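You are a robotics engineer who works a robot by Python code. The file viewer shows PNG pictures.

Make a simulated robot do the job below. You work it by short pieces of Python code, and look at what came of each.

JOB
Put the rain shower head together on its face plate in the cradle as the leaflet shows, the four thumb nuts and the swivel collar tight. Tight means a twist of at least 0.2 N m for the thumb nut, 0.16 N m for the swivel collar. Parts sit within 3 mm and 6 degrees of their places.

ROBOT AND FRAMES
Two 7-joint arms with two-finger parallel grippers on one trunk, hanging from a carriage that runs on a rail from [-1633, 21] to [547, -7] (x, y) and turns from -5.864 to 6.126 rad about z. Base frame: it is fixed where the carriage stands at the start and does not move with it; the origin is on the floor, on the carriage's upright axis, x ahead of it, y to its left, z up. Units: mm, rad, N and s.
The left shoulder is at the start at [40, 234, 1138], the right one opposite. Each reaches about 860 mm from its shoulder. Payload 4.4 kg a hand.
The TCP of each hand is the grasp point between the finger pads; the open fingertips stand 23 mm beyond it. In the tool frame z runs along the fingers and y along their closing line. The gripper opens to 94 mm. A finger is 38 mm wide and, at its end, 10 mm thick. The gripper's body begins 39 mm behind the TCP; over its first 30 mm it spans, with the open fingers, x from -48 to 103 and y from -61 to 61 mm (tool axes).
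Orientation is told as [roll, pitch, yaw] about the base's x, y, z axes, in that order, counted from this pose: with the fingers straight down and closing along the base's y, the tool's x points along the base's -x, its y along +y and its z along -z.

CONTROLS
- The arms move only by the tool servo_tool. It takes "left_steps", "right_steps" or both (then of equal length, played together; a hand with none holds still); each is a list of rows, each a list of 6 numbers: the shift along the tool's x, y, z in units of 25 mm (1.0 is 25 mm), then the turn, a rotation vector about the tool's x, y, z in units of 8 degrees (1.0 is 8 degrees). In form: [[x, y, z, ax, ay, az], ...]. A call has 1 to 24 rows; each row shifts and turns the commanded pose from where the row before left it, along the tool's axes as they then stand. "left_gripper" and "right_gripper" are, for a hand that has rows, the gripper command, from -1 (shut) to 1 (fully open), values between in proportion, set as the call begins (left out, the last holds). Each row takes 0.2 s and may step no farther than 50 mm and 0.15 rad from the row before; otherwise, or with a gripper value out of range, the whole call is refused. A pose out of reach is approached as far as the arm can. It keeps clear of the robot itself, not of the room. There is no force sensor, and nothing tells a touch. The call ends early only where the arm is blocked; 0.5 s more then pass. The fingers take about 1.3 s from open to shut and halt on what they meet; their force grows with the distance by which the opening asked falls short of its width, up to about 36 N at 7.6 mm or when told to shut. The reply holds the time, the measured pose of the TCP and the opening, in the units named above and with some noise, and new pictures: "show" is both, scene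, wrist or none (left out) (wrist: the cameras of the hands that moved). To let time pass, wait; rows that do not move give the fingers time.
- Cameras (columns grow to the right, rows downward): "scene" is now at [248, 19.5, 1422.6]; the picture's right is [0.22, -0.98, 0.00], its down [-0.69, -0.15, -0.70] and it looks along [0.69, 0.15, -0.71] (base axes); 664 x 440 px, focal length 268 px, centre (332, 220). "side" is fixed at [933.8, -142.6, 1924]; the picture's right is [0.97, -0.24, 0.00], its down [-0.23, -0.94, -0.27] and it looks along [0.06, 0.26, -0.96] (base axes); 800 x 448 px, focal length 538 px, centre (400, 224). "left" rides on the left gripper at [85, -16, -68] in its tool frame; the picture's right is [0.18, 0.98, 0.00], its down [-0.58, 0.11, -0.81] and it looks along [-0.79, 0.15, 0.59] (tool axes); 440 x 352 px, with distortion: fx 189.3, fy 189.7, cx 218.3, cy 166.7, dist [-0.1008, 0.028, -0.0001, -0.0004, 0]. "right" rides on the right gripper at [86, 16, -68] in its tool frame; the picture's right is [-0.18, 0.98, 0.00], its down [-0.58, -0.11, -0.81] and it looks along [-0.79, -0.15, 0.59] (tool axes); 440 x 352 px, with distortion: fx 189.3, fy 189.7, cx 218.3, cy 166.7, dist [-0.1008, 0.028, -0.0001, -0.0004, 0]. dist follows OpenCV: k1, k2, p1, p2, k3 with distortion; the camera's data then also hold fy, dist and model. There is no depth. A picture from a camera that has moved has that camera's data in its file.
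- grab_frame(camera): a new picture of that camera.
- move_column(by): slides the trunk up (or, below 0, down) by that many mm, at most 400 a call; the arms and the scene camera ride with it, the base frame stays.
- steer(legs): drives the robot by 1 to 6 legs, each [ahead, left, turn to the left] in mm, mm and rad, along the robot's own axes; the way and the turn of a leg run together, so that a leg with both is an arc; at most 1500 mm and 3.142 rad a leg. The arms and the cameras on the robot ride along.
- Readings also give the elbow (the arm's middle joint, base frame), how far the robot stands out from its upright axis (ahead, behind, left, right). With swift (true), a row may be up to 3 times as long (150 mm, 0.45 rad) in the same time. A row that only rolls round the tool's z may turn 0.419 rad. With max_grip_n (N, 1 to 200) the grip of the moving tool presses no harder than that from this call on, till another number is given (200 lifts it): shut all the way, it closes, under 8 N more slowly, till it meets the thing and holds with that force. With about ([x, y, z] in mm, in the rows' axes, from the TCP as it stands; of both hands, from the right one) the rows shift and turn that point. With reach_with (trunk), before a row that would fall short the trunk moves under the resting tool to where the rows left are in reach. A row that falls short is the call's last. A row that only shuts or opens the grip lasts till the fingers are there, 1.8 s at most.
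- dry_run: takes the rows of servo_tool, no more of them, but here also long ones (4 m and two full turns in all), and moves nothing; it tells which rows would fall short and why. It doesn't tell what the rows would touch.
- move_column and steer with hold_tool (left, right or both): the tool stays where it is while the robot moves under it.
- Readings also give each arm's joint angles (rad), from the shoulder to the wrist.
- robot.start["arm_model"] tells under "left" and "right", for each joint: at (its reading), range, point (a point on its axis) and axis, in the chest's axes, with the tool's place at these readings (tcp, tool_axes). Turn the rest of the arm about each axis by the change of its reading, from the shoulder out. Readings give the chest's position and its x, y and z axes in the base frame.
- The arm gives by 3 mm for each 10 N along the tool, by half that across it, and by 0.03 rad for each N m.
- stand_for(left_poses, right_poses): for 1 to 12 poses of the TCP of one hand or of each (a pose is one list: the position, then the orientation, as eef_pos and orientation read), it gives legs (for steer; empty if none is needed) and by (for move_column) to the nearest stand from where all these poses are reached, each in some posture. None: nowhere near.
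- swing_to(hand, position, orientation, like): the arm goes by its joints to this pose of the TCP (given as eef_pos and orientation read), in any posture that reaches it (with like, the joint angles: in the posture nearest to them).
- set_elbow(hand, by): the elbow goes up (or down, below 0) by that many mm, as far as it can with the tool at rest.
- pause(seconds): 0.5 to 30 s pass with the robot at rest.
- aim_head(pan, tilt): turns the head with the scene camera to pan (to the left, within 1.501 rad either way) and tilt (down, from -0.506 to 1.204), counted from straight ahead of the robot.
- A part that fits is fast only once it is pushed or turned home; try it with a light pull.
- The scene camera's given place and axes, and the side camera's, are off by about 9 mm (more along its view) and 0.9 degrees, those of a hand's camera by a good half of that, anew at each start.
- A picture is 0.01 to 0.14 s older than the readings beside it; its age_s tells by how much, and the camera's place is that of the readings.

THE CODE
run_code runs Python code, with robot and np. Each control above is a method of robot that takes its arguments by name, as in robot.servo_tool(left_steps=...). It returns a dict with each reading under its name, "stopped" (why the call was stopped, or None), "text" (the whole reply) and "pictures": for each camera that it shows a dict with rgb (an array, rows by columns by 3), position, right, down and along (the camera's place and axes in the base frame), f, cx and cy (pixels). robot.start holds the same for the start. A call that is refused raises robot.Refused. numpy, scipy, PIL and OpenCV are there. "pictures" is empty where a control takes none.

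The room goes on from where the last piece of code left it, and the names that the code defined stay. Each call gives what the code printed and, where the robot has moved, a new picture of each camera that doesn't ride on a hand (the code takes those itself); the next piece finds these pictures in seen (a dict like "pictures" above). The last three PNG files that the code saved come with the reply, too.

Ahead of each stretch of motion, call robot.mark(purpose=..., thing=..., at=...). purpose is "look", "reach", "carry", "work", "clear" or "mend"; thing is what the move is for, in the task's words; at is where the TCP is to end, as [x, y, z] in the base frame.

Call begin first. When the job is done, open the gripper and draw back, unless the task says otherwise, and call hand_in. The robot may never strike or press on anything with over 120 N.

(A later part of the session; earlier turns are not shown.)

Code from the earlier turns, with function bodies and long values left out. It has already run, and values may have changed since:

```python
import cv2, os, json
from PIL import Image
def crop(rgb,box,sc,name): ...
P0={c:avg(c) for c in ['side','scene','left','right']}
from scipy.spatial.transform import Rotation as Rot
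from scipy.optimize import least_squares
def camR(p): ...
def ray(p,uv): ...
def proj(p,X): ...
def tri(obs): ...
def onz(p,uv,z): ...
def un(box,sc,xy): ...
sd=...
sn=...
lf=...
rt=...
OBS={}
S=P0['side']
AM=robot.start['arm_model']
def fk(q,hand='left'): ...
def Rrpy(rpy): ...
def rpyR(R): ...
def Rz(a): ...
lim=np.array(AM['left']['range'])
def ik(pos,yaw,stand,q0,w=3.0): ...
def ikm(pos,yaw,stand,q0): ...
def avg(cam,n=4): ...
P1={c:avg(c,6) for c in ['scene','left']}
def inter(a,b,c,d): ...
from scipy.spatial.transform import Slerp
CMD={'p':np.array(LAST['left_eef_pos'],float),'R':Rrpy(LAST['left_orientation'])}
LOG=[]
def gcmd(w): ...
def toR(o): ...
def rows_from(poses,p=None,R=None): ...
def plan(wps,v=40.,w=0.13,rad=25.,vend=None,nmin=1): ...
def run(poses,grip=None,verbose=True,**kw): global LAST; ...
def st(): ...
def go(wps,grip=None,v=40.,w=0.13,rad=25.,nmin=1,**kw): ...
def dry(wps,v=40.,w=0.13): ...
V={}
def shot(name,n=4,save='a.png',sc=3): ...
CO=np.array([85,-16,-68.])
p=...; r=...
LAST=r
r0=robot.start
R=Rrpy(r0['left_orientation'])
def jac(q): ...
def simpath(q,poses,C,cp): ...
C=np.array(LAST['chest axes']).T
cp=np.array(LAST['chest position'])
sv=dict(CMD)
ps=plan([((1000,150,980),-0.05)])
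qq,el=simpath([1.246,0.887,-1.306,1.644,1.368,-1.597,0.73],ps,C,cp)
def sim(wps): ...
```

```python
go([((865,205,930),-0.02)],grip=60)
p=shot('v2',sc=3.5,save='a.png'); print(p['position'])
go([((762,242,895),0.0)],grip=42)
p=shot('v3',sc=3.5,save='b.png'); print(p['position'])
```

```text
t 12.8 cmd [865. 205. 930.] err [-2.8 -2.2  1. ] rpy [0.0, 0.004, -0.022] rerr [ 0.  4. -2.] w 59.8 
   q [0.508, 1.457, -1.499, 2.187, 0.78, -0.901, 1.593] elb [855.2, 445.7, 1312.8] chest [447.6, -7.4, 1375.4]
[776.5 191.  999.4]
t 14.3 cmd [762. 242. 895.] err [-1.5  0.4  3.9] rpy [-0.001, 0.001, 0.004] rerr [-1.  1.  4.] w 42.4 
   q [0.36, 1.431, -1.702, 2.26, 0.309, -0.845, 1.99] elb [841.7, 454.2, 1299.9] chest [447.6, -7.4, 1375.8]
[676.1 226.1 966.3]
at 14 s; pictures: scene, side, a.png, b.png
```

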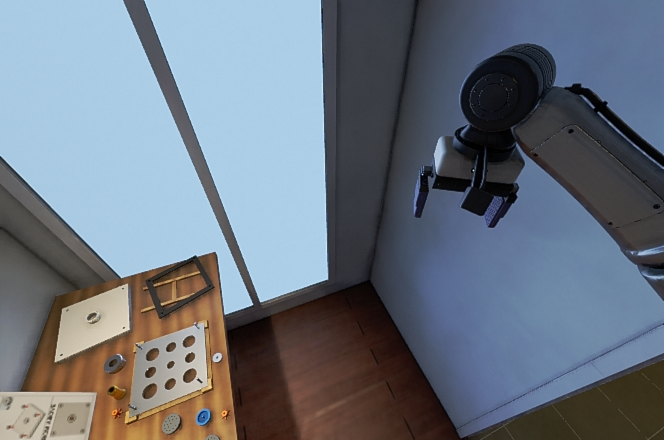

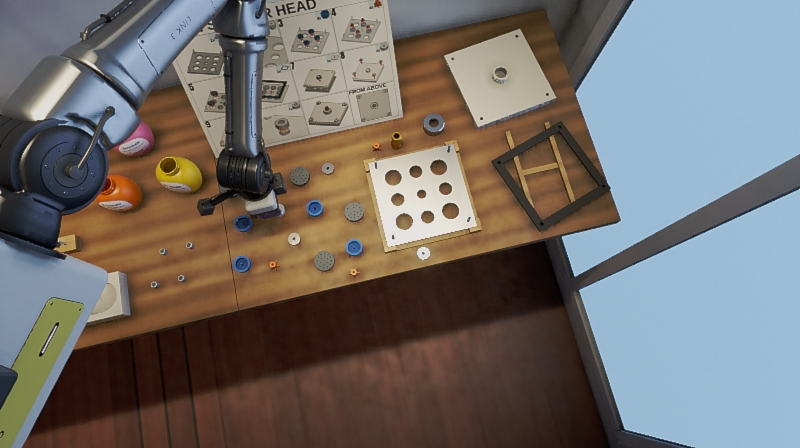

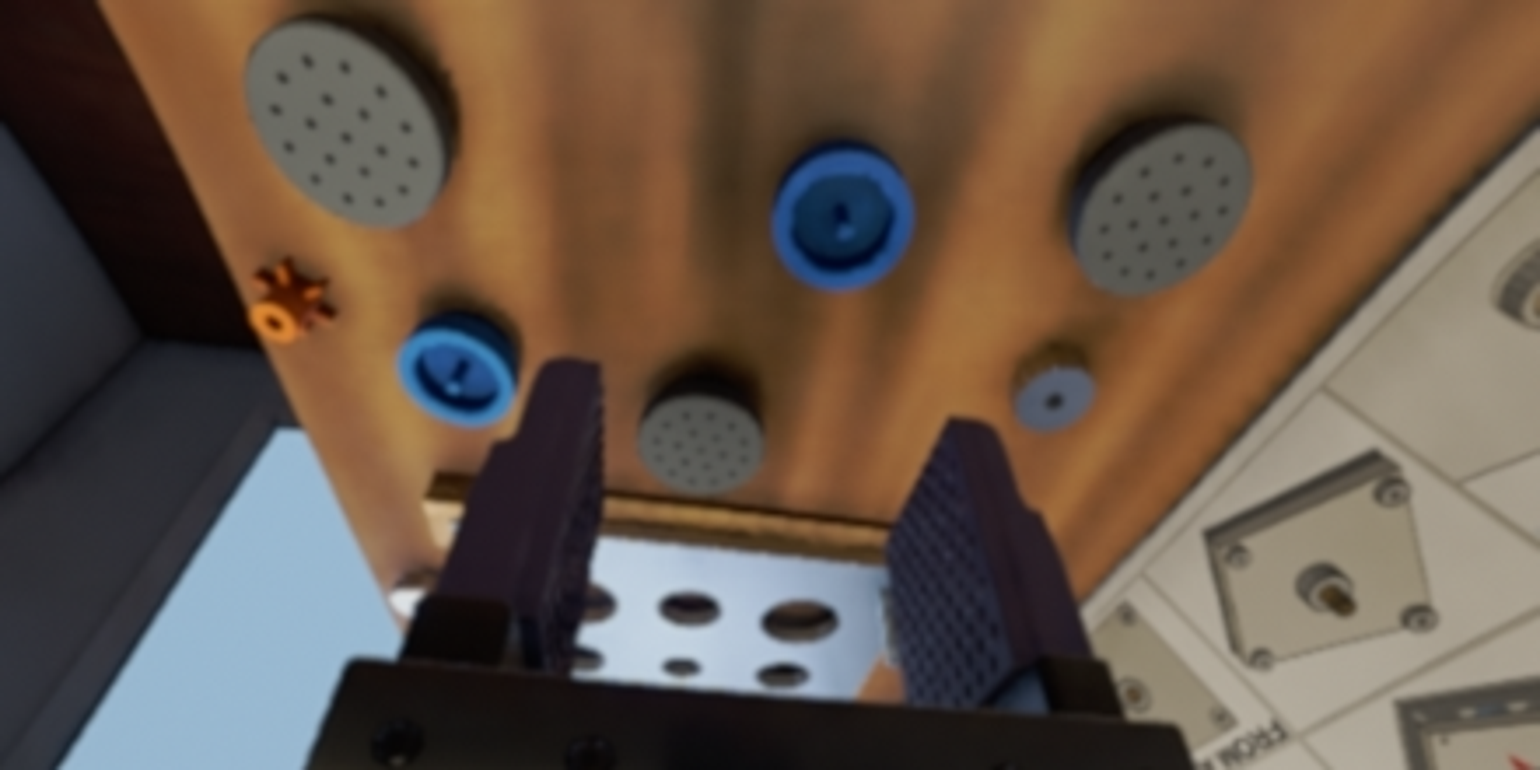

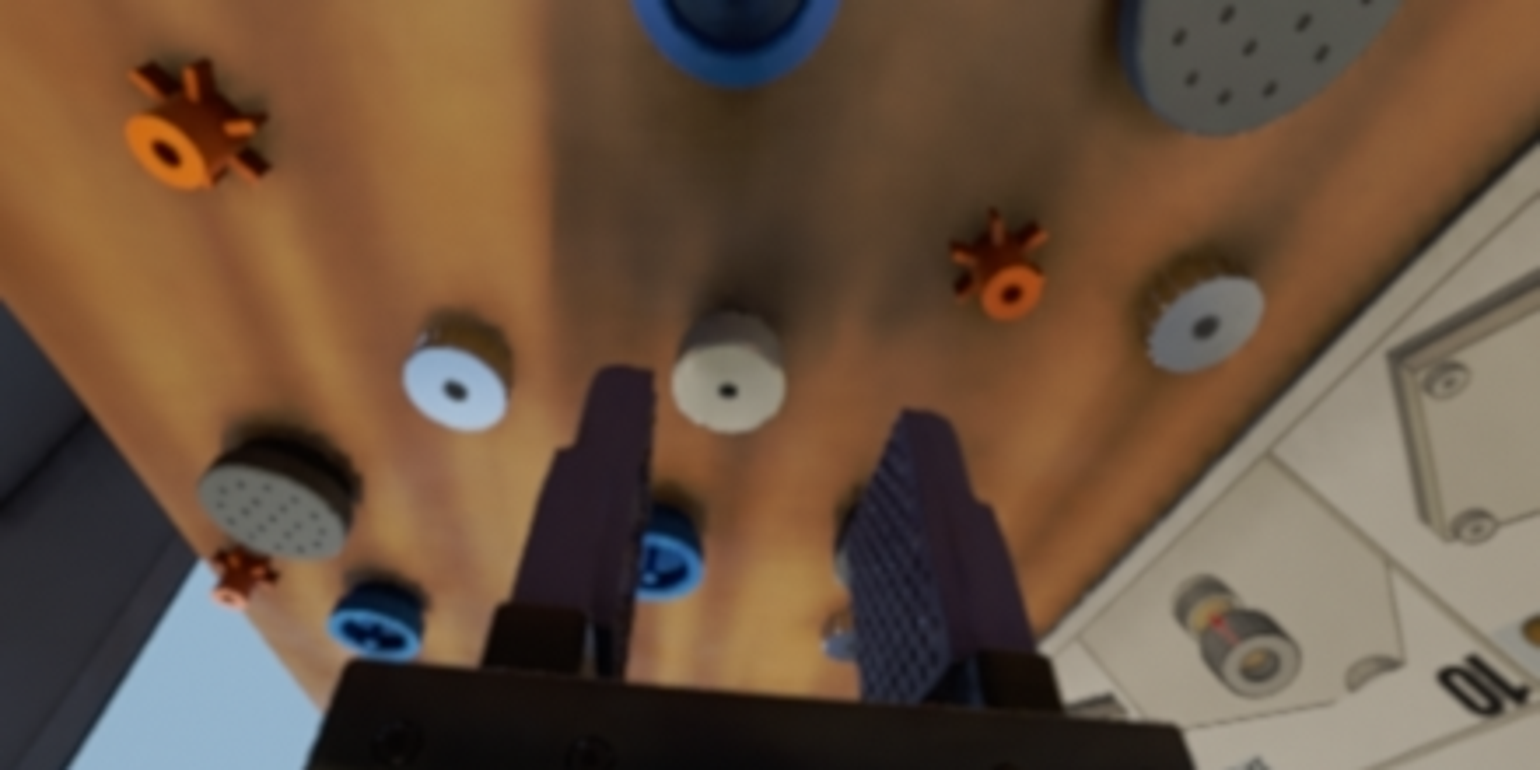

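```python
def zoom(p,box,sc,gain=1.0,gamma=1.0,sharp=0.0,grid=0):
    im=(p['f32'] if 'f32' in p else p['rgb']).astype(np.float32)
    if sharp: im=im+sharp*(im-cv2.GaussianBlur(im,(0,0),1.1))
    x0,y0,x1,y1=box
    M=np.float32([[sc,0,(0.5-x0)*sc-0.5],[0,sc,(0.5-y0)*sc-0.5]])
    im=cv2.warpAffine(im,M,(int((x1-x0)*sc),int((y1-y0)*sc)),flags=cv2.INTER_CUBIC)
    im=np.clip(255*gain*(np.clip(im,0,255)/255)**gamma,0,255).astype(np.uint8).copy()
    if grid:
        for u in range(int(np.ceil(x0/grid))*grid,x1,grid):
            X=int((u-x0+0.5)*sc); cv2.line(im,(X,0),(X,8),(0,255,0),1); cv2.putText(im,str(u),(X-12,20),0,0.4,(0,255,0),1)
        for v in range(int(np.ceil(y0/grid))*grid,y1,grid):
            Y=int((v-y0+0.5)*sc); cv2.line(im,(0,Y),(8,Y),(0,255,0),1); cv2.putText(im,str(v),(10,Y+4),0,0.4,(0,255,0),1)
    return im
def draw(im,box,sc,uv,col=(0,255,0),line=True,r=2):
    q=(np.atleast_2d(uv)-np.array(box[:2])+0.5)*sc-0.5
    if line: cv2.polylines(im,[np.round(q*16).astype(np.int32)],False,col,1,cv2.LINE_AA,4)
    else:
        for a in q: cv2.circle(im,(int(round(a[0]*16)),int(round(a[1]*16))),r*16,col,-1,cv2.LINE_AA,4)
def save(im,n='a.png'): Image.fromarray(im).save(n)
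box=(110,85,330,205)
save(np.vstack([zoom(P1['left'],box,6,1.2,0.7,1.5),zoom(V['v1'],box,6,1.2,0.7,1.5)]),'a.png')
save(np.vstack([zoom(V['v2'],box,6,1.2,0.7,1.5),zoom(V['v3'],box,6,1.2,0.7,1.5)]),'b.png')
save(zoom(V['v3'],(60,170,380,270),5,1.5,0.55,1.0),'c.png')
```

```text
at 14 s; pictures: a.png, b.png, c.png
```

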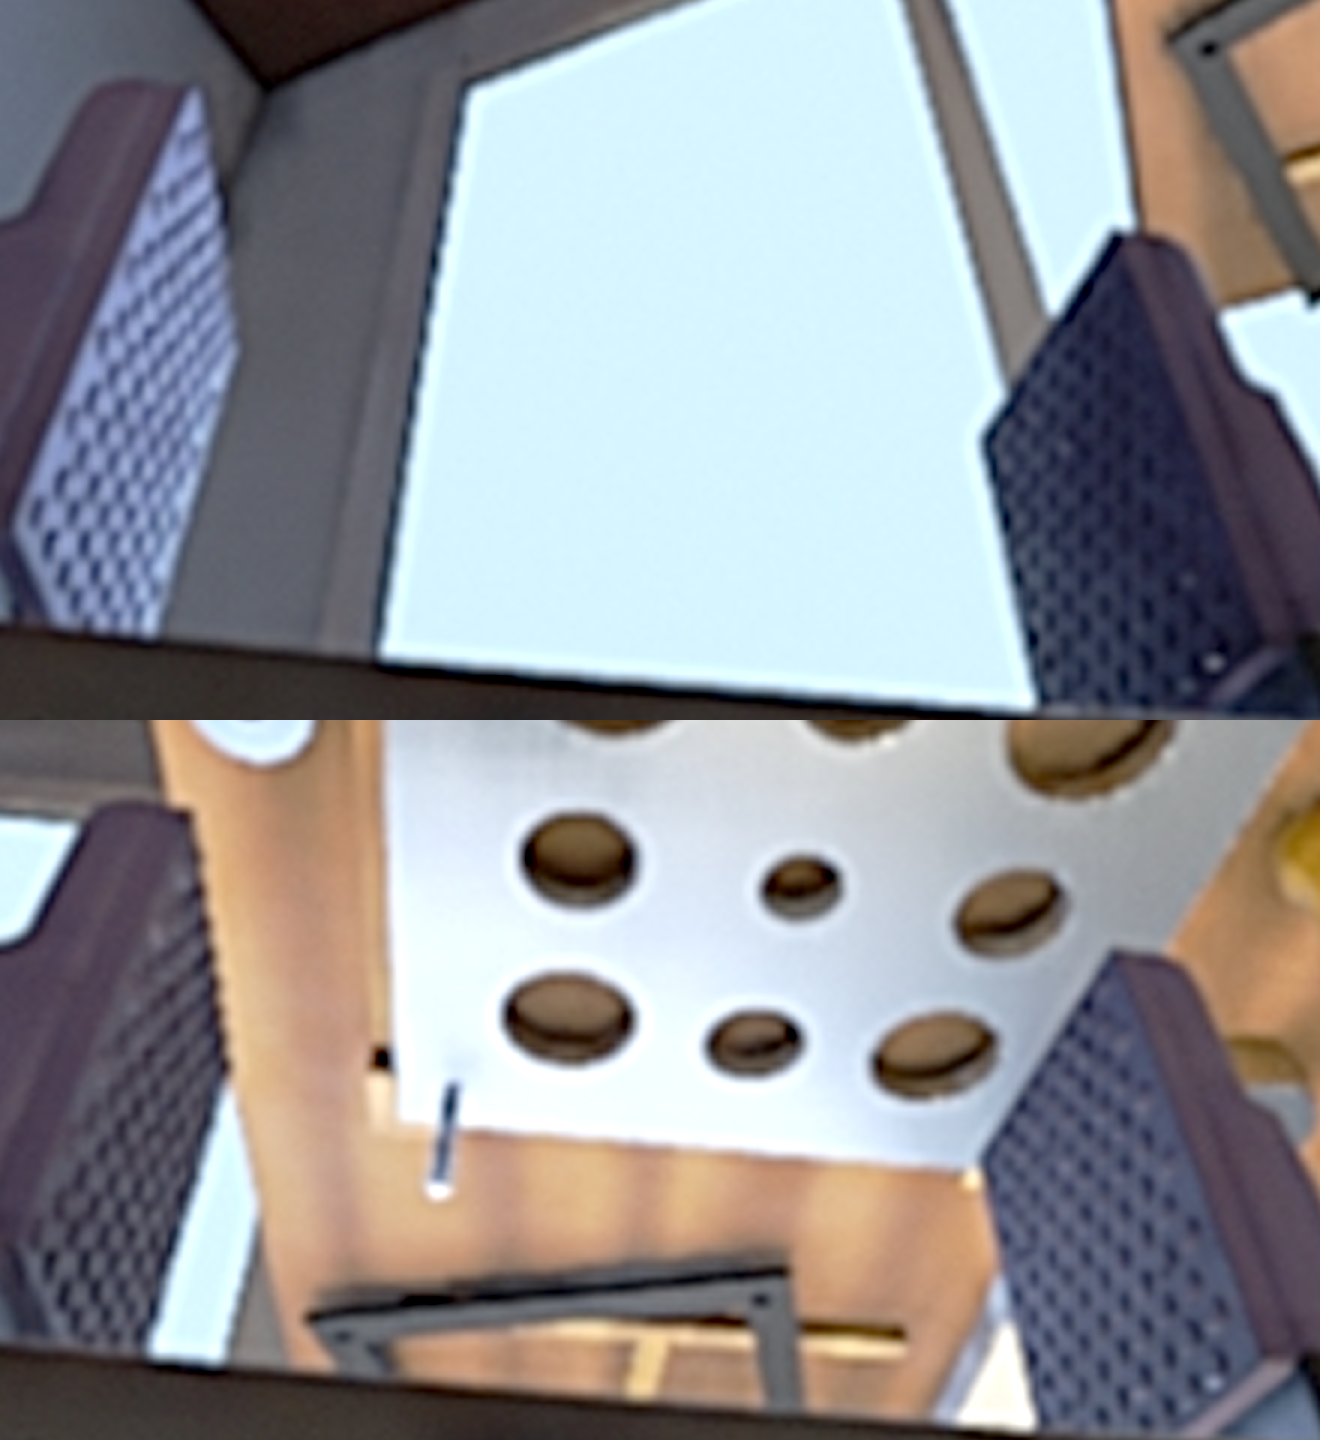

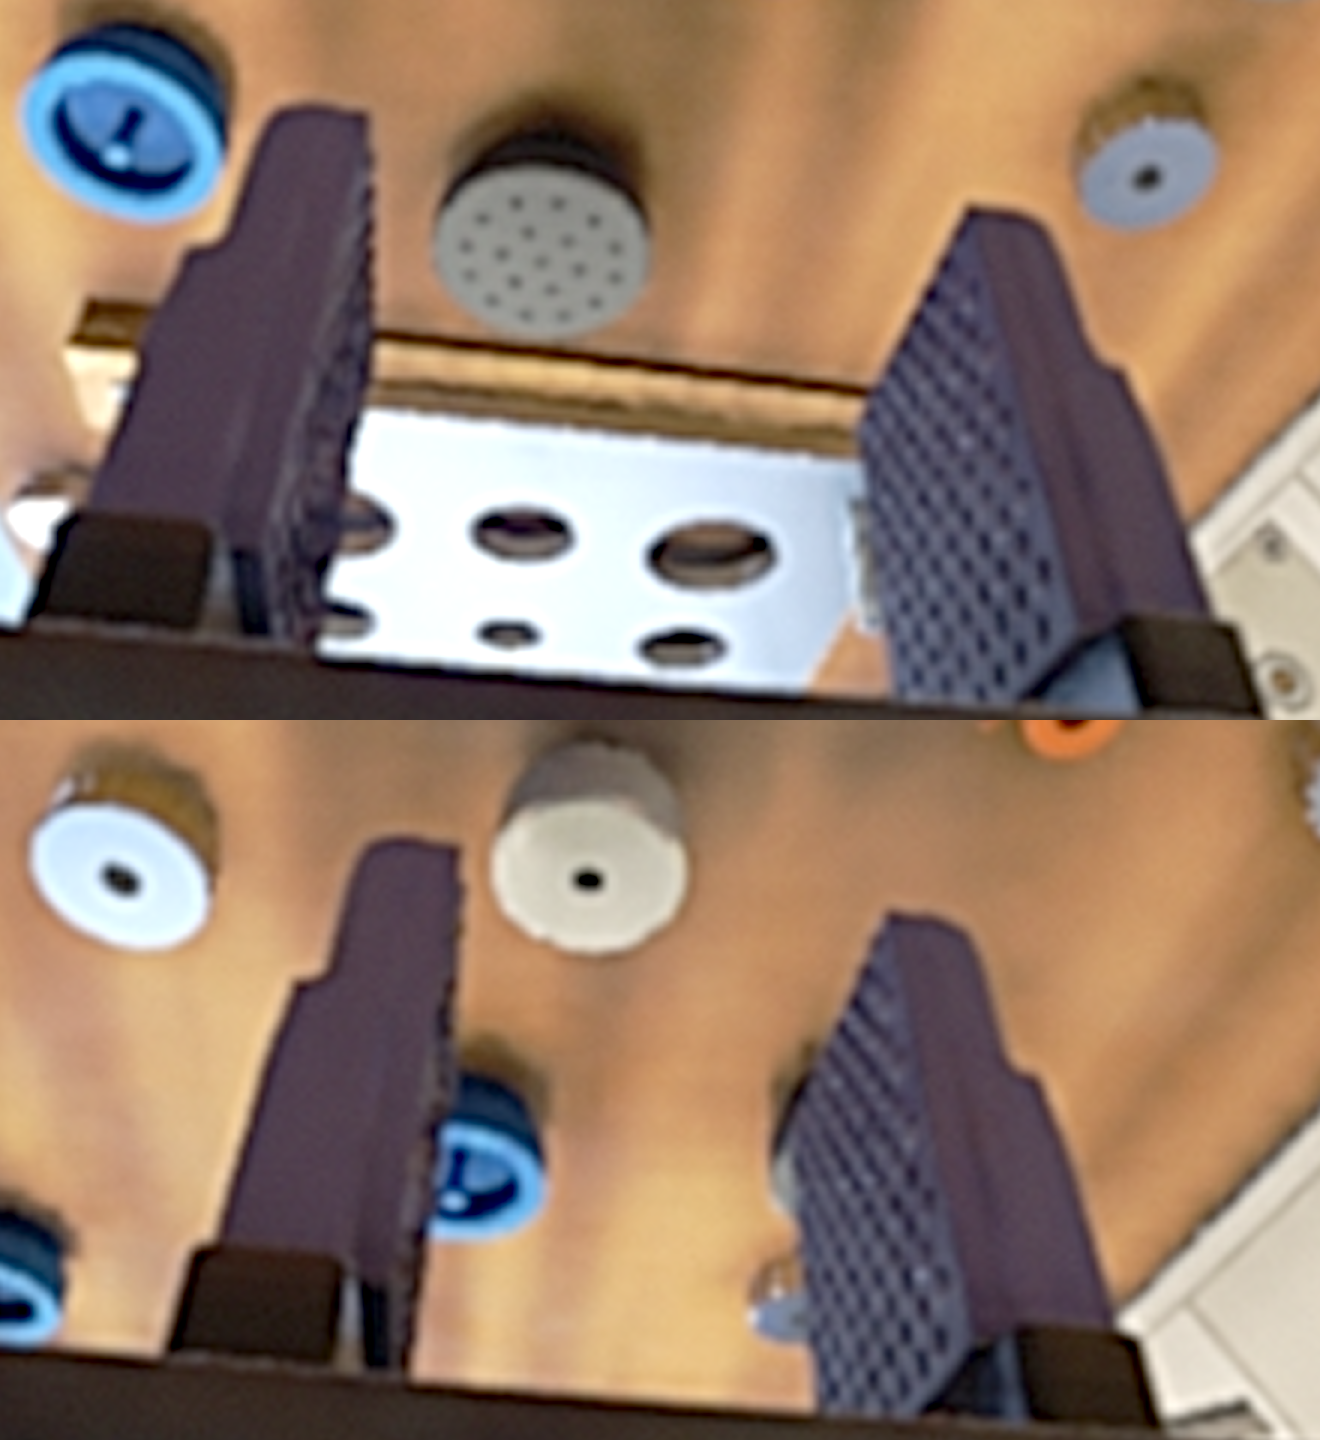

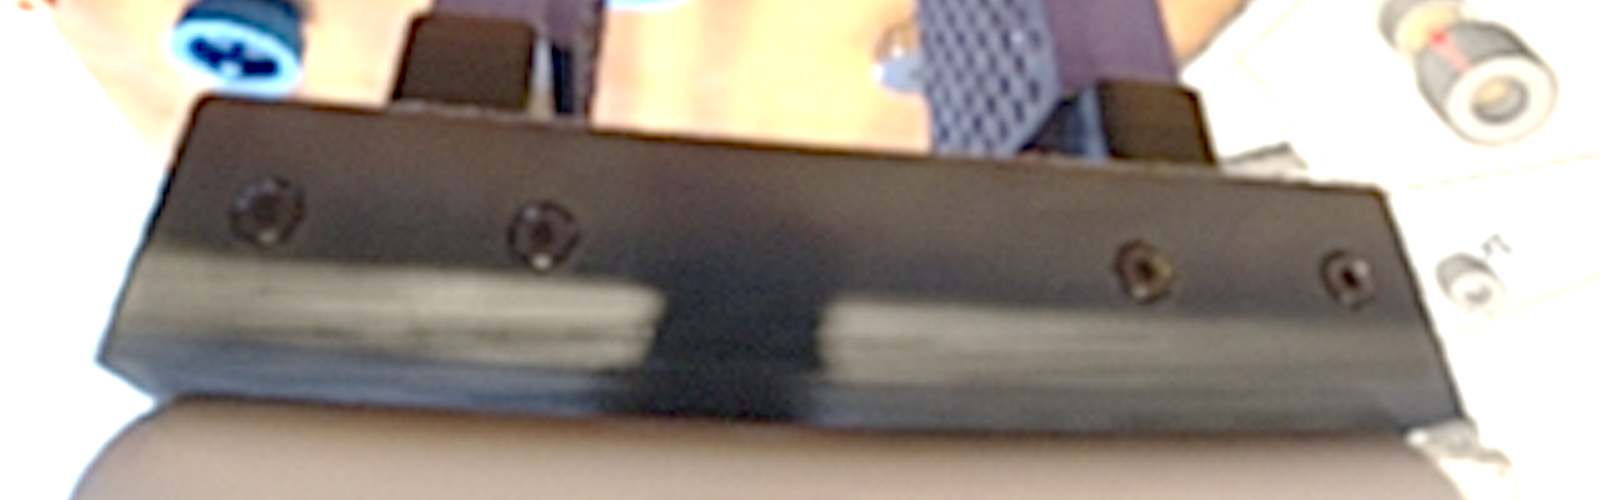

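```python
INT={k:V['v1'][k] for k in ('f','fy','cx','cy','dist')}
def mkcam(pos,R,intr=None):
    d=dict(INT if intr is None else intr); d.update(position=np.array(pos,float),right=R[:,0],down=R[:,1],along=R[:,2]); return d
RC0=np.mean([Rrpy(V[k]['rpy']).T@camR(V[k]) for k in V]+[Rrpy(robot.start['left_orientation']).T@camR(P0['left'])],0); U,_,Vt=np.linalg.svd(RC0); RC0=U@Vt
FO=[(94.1,-1,'nt',(196,88)),(94.1,-1,'ft',(238,349)),(94.1,-1,'nb',(12,526)),(94.1,1,'nt',(1114,230)),(94.1,1,'ft',(979,441)),(94.1,1,'nb',(1270,645)),
(59.8,-1,'nt',(368,113)),(59.8,-1,'ft',(378,365)),(59.8,-1,'nb',(265,548)),(59.8,1,'nt',(967,204)),(59.8,1,'ft',(858,420)),(59.8,1,'nb',(1082,635)),
(42.4,-1,'nt',(462,126)),(42.4,1,'nt',(888,190)),(42.4,1,'ft',(789,410)),(42.4,1,'nb',(975,625))]
def fres(c,a,zb,dl):
    out=[]
    for w,s,t,xy in FO:
        X=[-a if t=='ft' else a,s*(w/2+dl),zb if t=='nb' else 23]
        out.append(proj(c,X)[0]-un((110,85),6,xy))
    return np.ravel(out)
def f(x):
    c=mkcam(x[:3],Rot.from_rotvec(x[3:6]).as_matrix()@RC0)
    return np.r_[fres(c,*x[6:9])/0.4,x[3:6]/0.006,(x[:3]-CO)/4]
rr=least_squares(f,np.r_[CO,0,0,0,19,-20,0]); print(rr.x[:3],np.degrees(rr.x[3:6]),rr.x[6:],(rr.fun[:-6]*0.4).round(1))
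cov=np.linalg.inv(rr.jac.T@rr.jac); print(np.sqrt(np.diag(cov))*[1,1,1,57,57,57,1,1,1])
```

```text
[ 87.04 -15.96 -71.7 ] [0.03 0.35 0.19] [ 18.18 -28.33   0.73] [-0.1  0.  -0.9 -0.2  0.1  0.1  0.  -0.3  0.2 -0.4 -0.4  0.5  1.  -0.2 -0.4 -0.1 -0.2  0.8  0.1 -0.2 -0.1  0.5 -0.5 -0.7  0.2 -0.2  0.2  0.   0.6  0.8  0.1
 -0.5]
[0.59 0.29 0.7  0.1  0.22 0.13 0.17 0.38 0.21]
at 14 s; pictures: none, as the robot has not moved
```

```python
from scipy.ndimage import map_coordinates
MOUNT={'p':rr.x[:3].copy(),'R':Rot.from_rotvec(rr.x[3:6]).as_matrix()@RC0}
def toolcam(): return mkcam(MOUNT['p'],MOUNT['R'])
def gmask(w,dil=2):
    c=toolcam(); m=np.zeros((352,440),np.uint8)
    for s in(-1,1):
        for (y1,z0,z1,xa) in ((10.5,-30,23,18.8),(15,-45,2,19)):
            X=[[x,s*(w/2+y),z] for x in(-xa,xa) for y in(0.3,y1) for z in(z0,z1)]
            cv2.fillConvexPoly(m,cv2.convexHull(np.round(proj(c,X)).astype(np.int32)),1)
    cv2.fillConvexPoly(m,np.array([[98,188],[338,206],[440,352],[20,352]],np.int32),1)
    return cv2.dilate(m,np.ones((2*dil+1,2*dil+1),np.uint8)) if dil else m
def img(p): return p['f32'] if 'f32' in p else p['rgb'].astype(np.float32)
def samp(im,uv):
    sh=uv.shape[:-1]; uv=uv.reshape(-1,2)
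    return np.stack([map_coordinates(im[...,k],[uv[:,1],uv[:,0]],order=3,mode='nearest',prefilter=False) for k in range(im.shape[2])],-1).reshape(*sh,-1)
def edge_search(im,uv,nrm,search,mask=None,pol=0,ming=2.0):
    ts=np.arange(-search-0.75,search+0.751,0.25)
    pr=samp(im,uv[:,None,:]+ts[None,:,None]*nrm[:,None,:])
    d=(pr[:,2:]-pr[:,:-2])/0.5; g=np.linalg.norm(d,axis=2); t=ts[1:-1]
    if np.ndim(pol)==1: g=np.clip(d@(np.array(pol)/np.linalg.norm(pol)),0,None)
    elif pol: g=g*(pol*d.sum(2)>0)
    loc=np.zeros_like(g,bool); loc[:,1:-1]=(g[:,1:-1]>=g[:,2:])&(g[:,1:-1]>g[:,:-2])
    sc=g*loc*np.exp(-0.5*(t/search)**2); i=np.clip(sc.argmax(1),1,len(t)-2); n=np.arange(len(i))
    a,b,c=g[n,i-1],g[n,i],g[n,i+1]; off=t[i]+0.25*0.5*(a-c)/np.minimum(a-2*b+c,-1e-6)
    ok=(sc.max(1)>0)&(b>ming)&(np.abs(off)<search+0.3)
    H,W=im.shape[:2]; ok&=(uv[:,0]>2)&(uv[:,0]<W-3)&(uv[:,1]>2)&(uv[:,1]<H-3)
    if mask is not None: ok&=mask[np.clip(np.round(uv[:,1]).astype(int),0,H-1),np.clip(np.round(uv[:,0]).astype(int),0,W-1)]==0
    return uv+off[:,None]*nrm,ok,b
def circ(c,r,th,ax=None):
    th=np.asarray(th); X=np.c_[r*np.cos(th),r*np.sin(th),0*th]
    return np.array(c)+(X if ax is None else X@ax.T)
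def circ_n(p,c,r,th,ax=None):
    uv=proj(p,circ(c,r,th,ax)); t=proj(p,circ(c,r,th+1e-3,ax))-uv; n=np.c_[t[:,1],-t[:,0]]; n/=np.linalg.norm(n,axis=1)[:,None]
    s=np.sign(((uv-proj(p,c))*n).sum(1)); return uv,n*s[:,None]
def fitcircle(p,c,r,im=None,mask=None,searches=(3,2,1.2),fixr=False,th=None,pol=0,ming=2.0):
    im=img(p) if im is None else im
    th=np.linspace(0,2*np.pi,60,endpoint=False) if th is None else th
    x=np.array([c[0],c[1],r],float); z=c[2]
    for s in searches:
        uv,n=circ_n(p,[x[0],x[1],z],x[2],th); e,ok,g=edge_search(im,uv,n,s,mask,pol,ming)
        if ok.sum()<8: return None
        wt=np.minimum(g[ok]/np.median(g[ok]),1)
        def f(y): return np.r_[wt*((proj(p,circ([y[0],y[1],z],y[2],th[ok]))-e[ok])*n[ok]).sum(1),(y[2]-r)*(100 if fixr else 0.02)]
        o=least_squares(f,x,loss='cauchy',f_scale=0.3); x=o.x
    return dict(c=np.array([x[0],x[1],z]),r=x[2],uv=proj(p,[x[0],x[1],z])[0],frac=ok.mean(),rms=float(np.median(np.abs(o.fun))*1.48),e=e[ok],n=n[ok],th=th[ok],wt=wt)
def dot(p,uv,rad=3.0,sign=-1):
    g=img(p).mean(2); uv=np.array(uv,float)
    for it in range(4):
        u0,v0=np.round(uv).astype(int);R=int(rad+2); yy,xx=np.mgrid[v0-R:v0+R+1,u0-R:u0+R+1]; d=np.hypot(xx-uv[0],yy-uv[1]); pt=g[yy,xx]
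        bg=np.median(pt[(d>rad-0.5)&(d<rad+1)]); wv=np.clip(sign*(pt-bg),0,None)*(d<rad); wv=np.clip(wv-0.2*wv.max(),0,None)
        uv=np.array([(wv*xx).sum(),(wv*yy).sum()])/wv.sum()
    return uv
hand=dict(
v1=dict(h02=(742,256),h01=(888,272),h00=(1021,298),h12=(722,379),h11=(852,395),h10=(972,410),h22=(717,471),h21=(825,486),h20=(929,493),nD=(530,289),oD=(1247,291),k0=(828,636),k3=(589,655),c0=(1232,640)),
v2=dict(gD=(346,138),bC=(842,222),gB=(1163,221),gC=(701,447),nB=(1053,401),oC=(274,324),bD=(457,378),h01=(690,609),h00=(799,621),h11=(681,667),h10=(783,675)),
v3=dict(oB=(166,153),nC=(456,391),w=(728,390),oA=(1011,294),nA=(1206,327),gD=(271,512),bD=(375,630),oC=(230,598),bC=(655,568)))
RAD=dict(g=21,b=18,n=13.5,w=13.5,o=7)
def radof(k):
    if k[0]=='h': return {0:9.3,1:14.3,2:18}[(k[1]!='1')+(k[2]!='1')]
    return RAD.get(k[0]) if k not in('brass','collar') else None
PT={k:tri(OBS[k][:2])[0] if len(OBS[k])>1 else onz(S,OBS[k][0][1],820) for k in OBS}
VIEWS={'side':P0['side'],'scene0':P0['scene'],'left0':P0['left'],'right0':P0['right'],'scene1':P1['scene'],'left1':P1['left'],**V}
init={'side':{k:un((200,90),3.5,v) for k,v in sd.items()},'scene0':{k:un((170,90),6,v) for k,v in sn.items()},'left0':{k:un((0,0),3,v) for k,v in lf.items()},'right0':{k:un((0,0),3,v) for k,v in rt.items()},
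'scene1':{k:un((0,200),5,v) for k,v in dict(h00=(470,804),h10=(489,691),h20=(517,586),h01=(607,758),h11=(624,646),h21=(639,544),h02=(741,710),h12=(754,604),h22=(757,512),nD=(927,604),gC=(581,1008),bD=(800,962),gD=(830,1152),oC=(944,941),oD=(220,937),k0=(606,358),k1=(553,184),k2=(835,64),k3=(917,210),c0=(357,434),c1=(386,222)).items()},
'left1':{k:un((0,0),3,v) for k,v in dict(k0=(1177,137),k1=(1189,306),k3=(934,277)).items()}}
for v in hand: init[v]={k:un((0,0),3.5,x) for k,x in hand[v].items()}
UV={}
for v,p in VIEWS.items():
    UV[v]={}; m=gmask(p.get('w',94.1)) if v[0] in 'vl' else None
    for k,uv in init[v].items():
        if k in('brass','collar'): continue
        if k[0] in 'kc': UV[v][k]=(dot(p,uv,2.2),0.5,None); continue
        if k[0]=='o':
            UV[v][k]=(dot(p,uv,3.0),0.35,None) if v in('v2','v3','v1') and (v,k)!=('v3','oC') else (np.array(uv),0.6,None); continue
        o=fitcircle(p,onz(p,uv,PT[k][2]),radof(k),mask=m,searches=(2,1.5,1.0))
        if o is None: print('fail',v,k); continue
        UV[v][k]=(o['uv'],0.25 if o['frac']>0.7 else 0.6,o)
        if v[0]=='v': print(v,k,(o['uv']-uv).round(1),round(o['r'],2),round(o['frac'],2),round(o['rms'],2))
ims=[]
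for v in('v1','v2','v3'):
    box=(0,0,440,200); im=zoom(V[v],box,3.5)
    for k,(uv,s,o) in UV[v].items():
        draw(im,box,3.5,uv,line=False,r=1)
        if o: draw(im,box,3.5,proj(V[v],circ(o['c'],o['r'],np.linspace(0,6.29,50))))
    ims.append(im)
save(np.vstack(ims[:2]),'a.png');save(ims[2],'b.png')
```

```text
v1 h02 [0.3 0.9] 18.84 1.0 0.07
v1 h01 [0.2 0.6] 14.51 1.0 0.08
v1 h00 [0.2 1. ] 18.75 1.0 0.13
v1 h12 [0.3 0.5] 14.28 1.0 0.04
v1 h11 [0.1 0.4] 10.1 1.0 0.06
v1 h10 [0.6 0.6] 14.37 1.0 0.06
v1 h22 [-0.1  0.6] 18.43 1.0 0.11
v1 h21 [-0.   0.4] 14.09 1.0 0.05
v1 h20 [0.2 0.6] 18.53 1.0 0.08
v1 nD [0.2 0.2] 13.58 1.0 0.08
v2 gD [ 0.6 -0.6] 21.85 1.0 0.15
v2 bC [0.3 1.2] 18.06 1.0 0.12
v2 gB [-0.2 -0.6] 21.92 1.0 0.22
v2 gC [-0.1  0.5] 22.24 0.93 0.18
v2 nB [ 0.5 -0. ] 13.27 1.0 0.12
v2 bD [-0.1  0.9] 17.99 0.95 0.28
v2 h01 [-0.   0.4] 13.93 1.0 0.1
v2 h00 [0.3 0.6] 18.32 1.0 0.08
v2 h11 [0.2 0.3] 9.61 0.83 0.07
v2 h10 [0.  0.5] 14.08 0.72 0.07
v3 nC [-0.1  0.1] 13.26 1.0 0.19
v3 w [ 0.1 -0.2] 13.58 0.97 0.19
v3 nA [-0.1  0.1] 13.25 1.0 0.12
v3 gD [0.5 1.5] 22.64 0.97 0.29
v3 bD [-0.2  0.2] 15.17 0.9 0.24
v3 bC [-2.3  0.2] 19.23 0.47 0.08
at 14 s; pictures: a.png, b.png
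```

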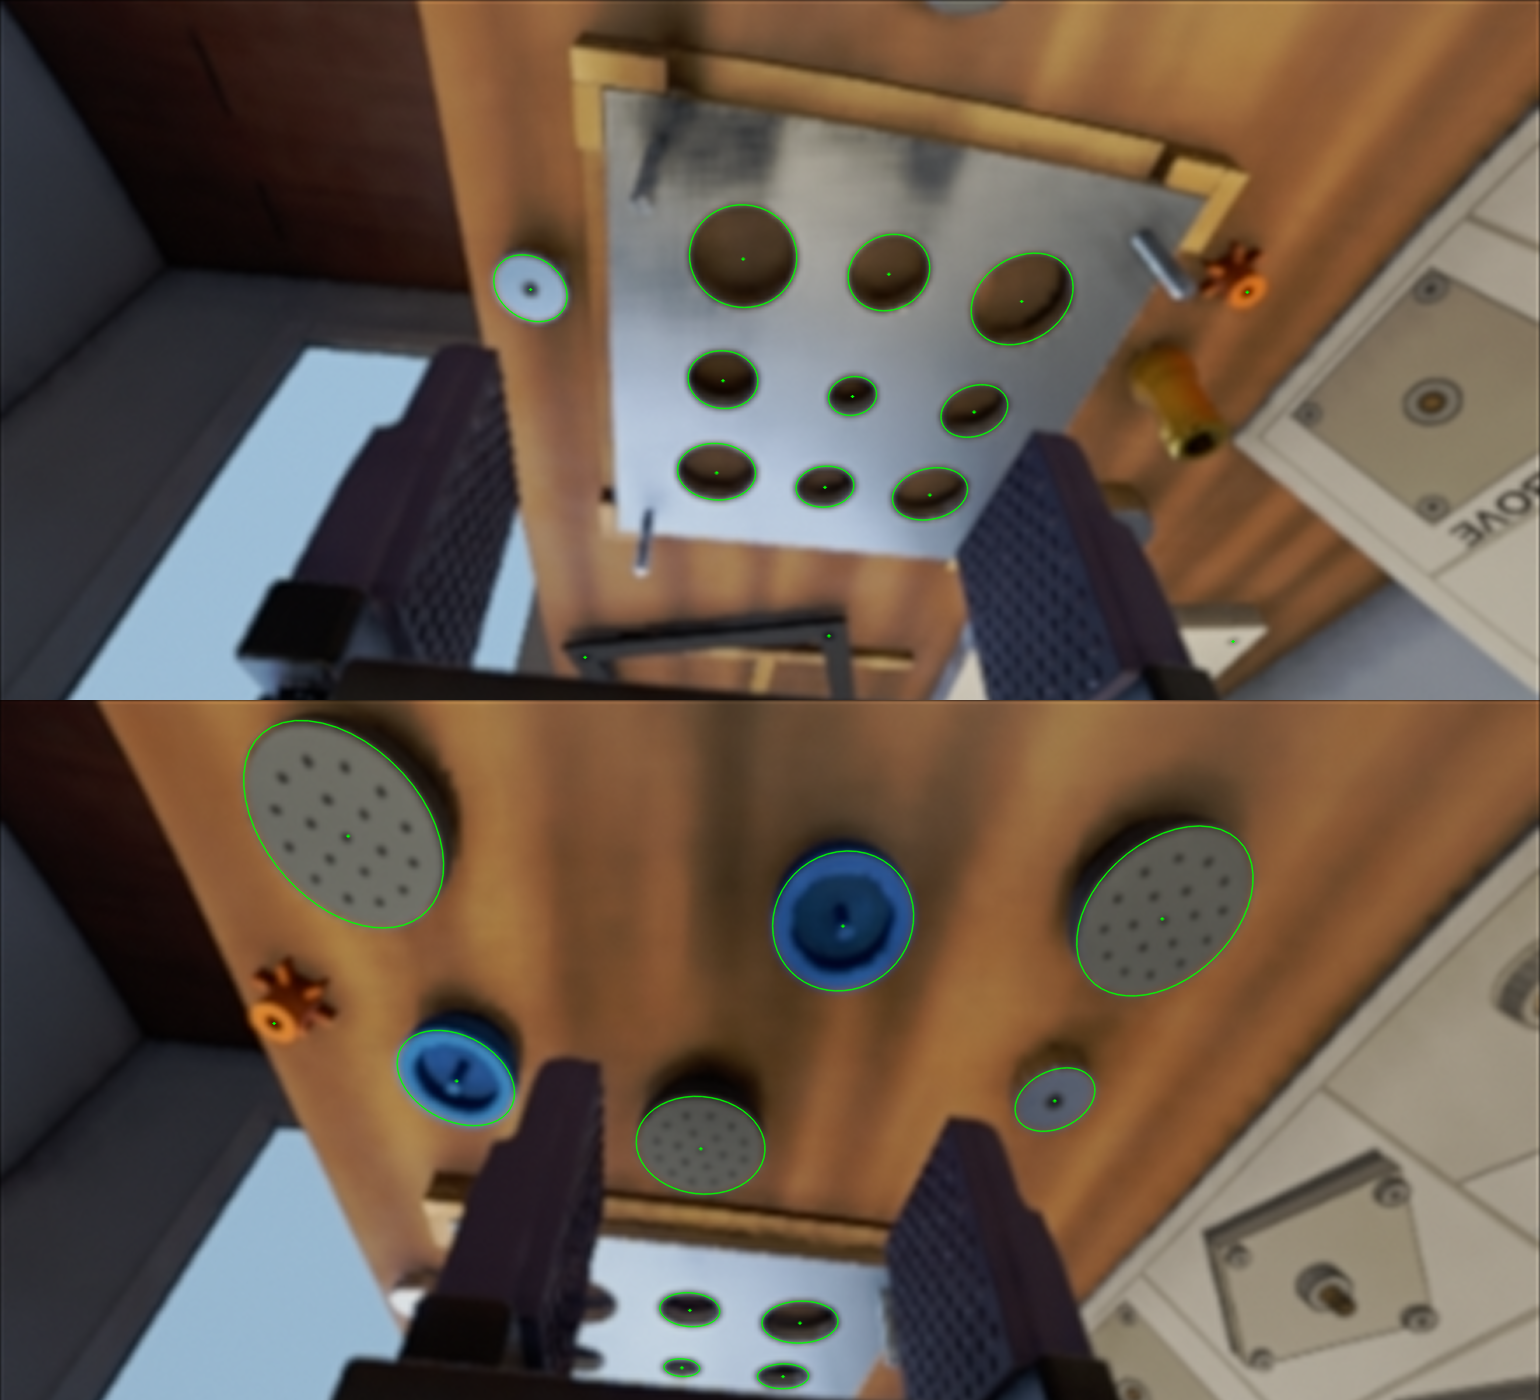

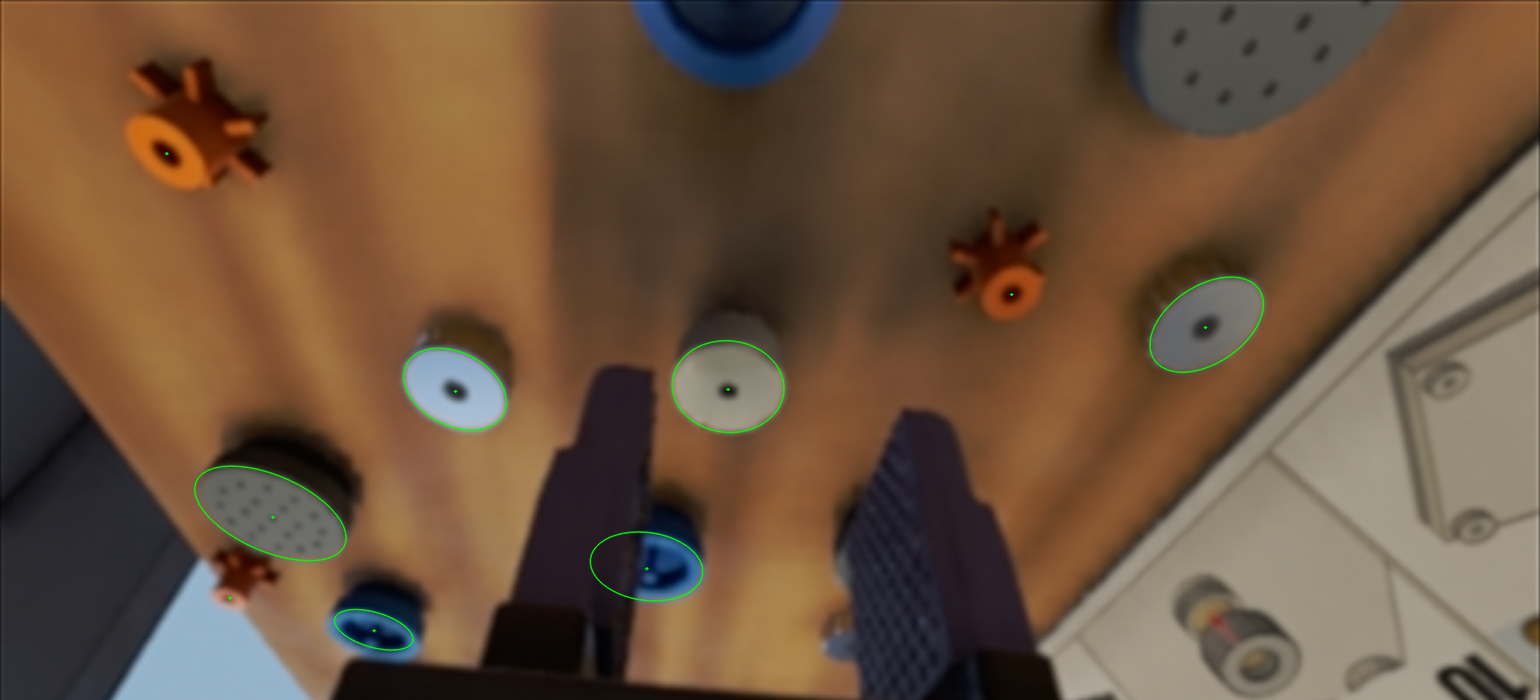

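```python
for v in('v2','v3'):
    for k in list(UV[v]):
        if k[0]=='g': UV[v][k]=(dot(V[v],init[v][k],2.0),0.3,None)
UV['v3'].pop('bC');UV['v3'].pop('bD')
def rv(x): return Rot.from_rotvec(x).as_matrix()
def lg(R): return Rot.from_matrix(R).as_rotvec()
CO=np.array([85.3,-16,-68.3])
def toolprior(p):
    Rc=camR(p)@RC0.T; pc=np.array(p['position'])-Rc@CO
    if 'eef' in p:
        Re=Rrpy(p['rpy']); return (pc+p['eef'])/2, rv(lg(Re@Rc.T)/2)@Rc
    return pc,Rc
def ba(views,UV,verbose=True,use_fingers=True):
    names=sorted({k for v in views for k in UV[v] if k[0]!='h'}); types=sorted({k[0] for k in names})
    vs=list(views); nv=len(vs)
    x0=np.r_[MOUNT['p'],lg(MOUNT['R']@RC0.T),18.2,-28,0.7,np.zeros(6),1066,207,823,0,51.5,np.zeros(6*nv),[np.mean([PT[k][2] for k in names if k[0]==t]) for t in types],np.ravel([PT[k][:2] for k in names])]
    def unpack(x):
        mp,mR=x[:3],rv(x[3:6])@RC0; sm=x[9:15]; pl=x[15:20]; dv=x[20:20+6*nv].reshape(-1,6); zt=dict(zip(types,x[20+6*nv:20+6*nv+len(types)])); xy=x[20+6*nv+len(types):].reshape(-1,2)
        pts={k:np.r_[q,zt[k[0]]] for k,q in zip(names,xy)}
        for i in range(3):
            for j in range(3): pts['h%d%d'%(i,j)]=pl[:3]+Rz(pl[3])@np.array([(i-1)*pl[4],(1-j)*pl[4],0])
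        cams={};tools={}
        for v,d in zip(vs,dv):
            p=views[v]
            if v.startswith('scene'):
                R=rv(d[3:])@camR(p); c=dict(p); R2=R@rv(sm[3:]); c.update(position=np.array(p['position'])+d[:3]+R@sm[:3],right=R2[:,0],down=R2[:,1],along=R2[:,2])
            elif v in('side','right0'):
                R2=rv(d[3:])@camR(p); c=dict(p); c.update(position=np.array(p['position'])+d[:3],right=R2[:,0],down=R2[:,1],along=R2[:,2])
            else:
                tp,tR=TP[v]; tp=tp+d[:3]; tR=rv(d[3:])@tR; tools[v]=(tp,tR); c=dict(p); c.update(mkcam(tp+tR@mp,tR@mR))
            cams[v]=c
        return mp,mR,sm,pl,dv,pts,cams,tools
    TP={v:toolprior(views[v]) for v in vs if not(v.startswith('scene') or v in('side','right0'))}
    def f(x):
        mp,mR,sm,pl,dv,pts,cams,tools=unpack(x); o=[]
        for v in vs:
            ks=list(UV[v]); 
            if ks: o.append(((proj(cams[v],[pts[k] for k in ks])-[UV[v][k][0] for k in ks])/np.array([UV[v][k][1] for k in ks])[:,None]).ravel())
        for v,d in zip(vs,dv):
            s=(9,0.016) if v=='side' else (5,0.009) if v=='right0' else (1.0,0.0015) if v.startswith('scene') else (0.8,0.0015)
            o.append(d/np.repeat(s,3))
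        o+= [sm/np.repeat((9,0.016),3),(x[:3]-CO)/4,x[3:6]/0.007,fres(mkcam(mp,mR),*x[6:9])/0.6]
        return np.concatenate(o)
    r=least_squares(f,x0,loss='soft_l1',f_scale=1.5,x_scale='jac')
    mp,mR,sm,pl,dv,pts,cams,tools=unpack(r.x)
    if verbose:
        sd_=np.sqrt(np.diag(np.linalg.inv(r.jac.T@r.jac)))
        print('mount',mp,np.degrees(r.x[3:6]),'sd',sd_[:3],np.degrees(sd_[3:6]),'fing',r.x[6:9]); print('plate',pl[:3],np.degrees(pl[3]),pl[4],'sd',sd_[15:20])
        for v,d in zip(vs,dv):
            ks=list(UV[v]); e=proj(cams[v],[pts[k] for k in ks])-[UV[v][k][0] for k in ks]
            print(v,d[:3],(d[3:]*1000).round(1),'rms',round(float(np.sqrt((e**2).mean())),2),{k:q.round(1).tolist() for k,q in zip(ks,e) if np.abs(q).max()>0.7})
    return dict(mp=mp,mR=mR,pl=pl,pts=pts,cams=cams,tools=tools,x=r.x)
B=ba(VIEWS,UV)
for k,v in B['pts'].items(): print(k,v)
```

```text
mount [ 87.05 -16.34 -71.08] [-0.17  0.18  0.09] sd [0.78 0.28 0.86] [0.1  0.11 0.11] fing [ 18.17 -28.04   0.66]
plate [1070.73  196.12  836.19] -0.68414503862505 50.54811137766984 sd [1.22 0.71 1.21 0.   0.16]
side [ 1.89 -7.84 -6.86] [ 3.8 -2.  -3.1] rms 0.25 {'bC': [-0.4, -0.9], 'h10': [0.2, 0.7], 'h01': [0.7, -0.2], 'h21': [-0.8, 0.1]}
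scene0 [0.01 0.33 0.36] [ 0.1  0.4 -0.7] rms 0.31 {'c1': [0.5, 1.8]}
left0 [-0.3  -0.61  0.21] [-0.3 -0.  -0.8] rms 0.22 {'bC': [-0.1, 0.9]}
right0 [3.01 1.96 3.77] [-5.3 -8.5 -8.5] rms 0.17 {}
scene1 [-0.23 -0.33 -0.26] [-0.3 -0.3  0.6] rms 0.31 {'h10': [0.9, -0.3], 'h12': [-0.8, 0.3]}
left1 [-0.38  0.66  0.05] [0.8 0.4 0.9] rms 0.12 {}
v1 [ 0.36 -0.05  0.16] [ 0.  -0.2 -0.1] rms 12.62 {'h01': [-0.3, 1.3], 'h12': [1.2, 0.1], 'h10': [-0.9, -0.1], 'c0': [-66.8, 0.2]}
v2 [0.5  0.14 0.1 ] [ 0.6 -0.8  0.2] rms 0.25 {'h10': [-0.8, -0.1]}
v3 [-0.1  -0.12 -0.72] [ 0.3  0.1 -0.3] rms 0.09 {}
bA [692.63 225.01 837.54]
bB [676.09 140.23 837.54]
bC [845.03 221.14 837.54]
bD [906.54 118.35 837.54]
c0 [1243.48  334.2   836.16]
c1 [1403.7   354.97  836.16]
gA [678.7  308.72 838.09]
gB [828.36 299.48 838.09]
gC [923.42 193.23 838.09]
gD [840.92 105.56 838.09]
k0 [1251.84  225.26  833.57]
k1 [1405.8   272.53  833.57]
k2 [1452.1   118.77  833.57]
k3 [1298.34   71.63  833.57]
nA [735.88 344.65 831.37]
nB [889.87 303.92 831.37]
nC [789.19 167.73 831.37]
nD [1042.23   72.37  831.37]
oA [736.57 292.36 835.93]
oB [737.21 123.93 835.93]
oC [894.    68.22 835.93]
oD [1003.37  327.75  835.93]
w [769.87 235.62 840.72]
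h00 [1020.79  247.27  836.19]
h01 [1020.18  196.72  836.19]
h02 [1019.58  146.18  836.19]
h10 [1071.33  246.66  836.19]
h11 [1070.73  196.12  836.19]
h12 [1070.12  145.57  836.19]
h20 [1121.87  246.06  836.19]
h21 [1121.27  195.51  836.19]
h22 [1120.67  144.97  836.19]
at 14 s; pictures: none, as the robot has not moved
```

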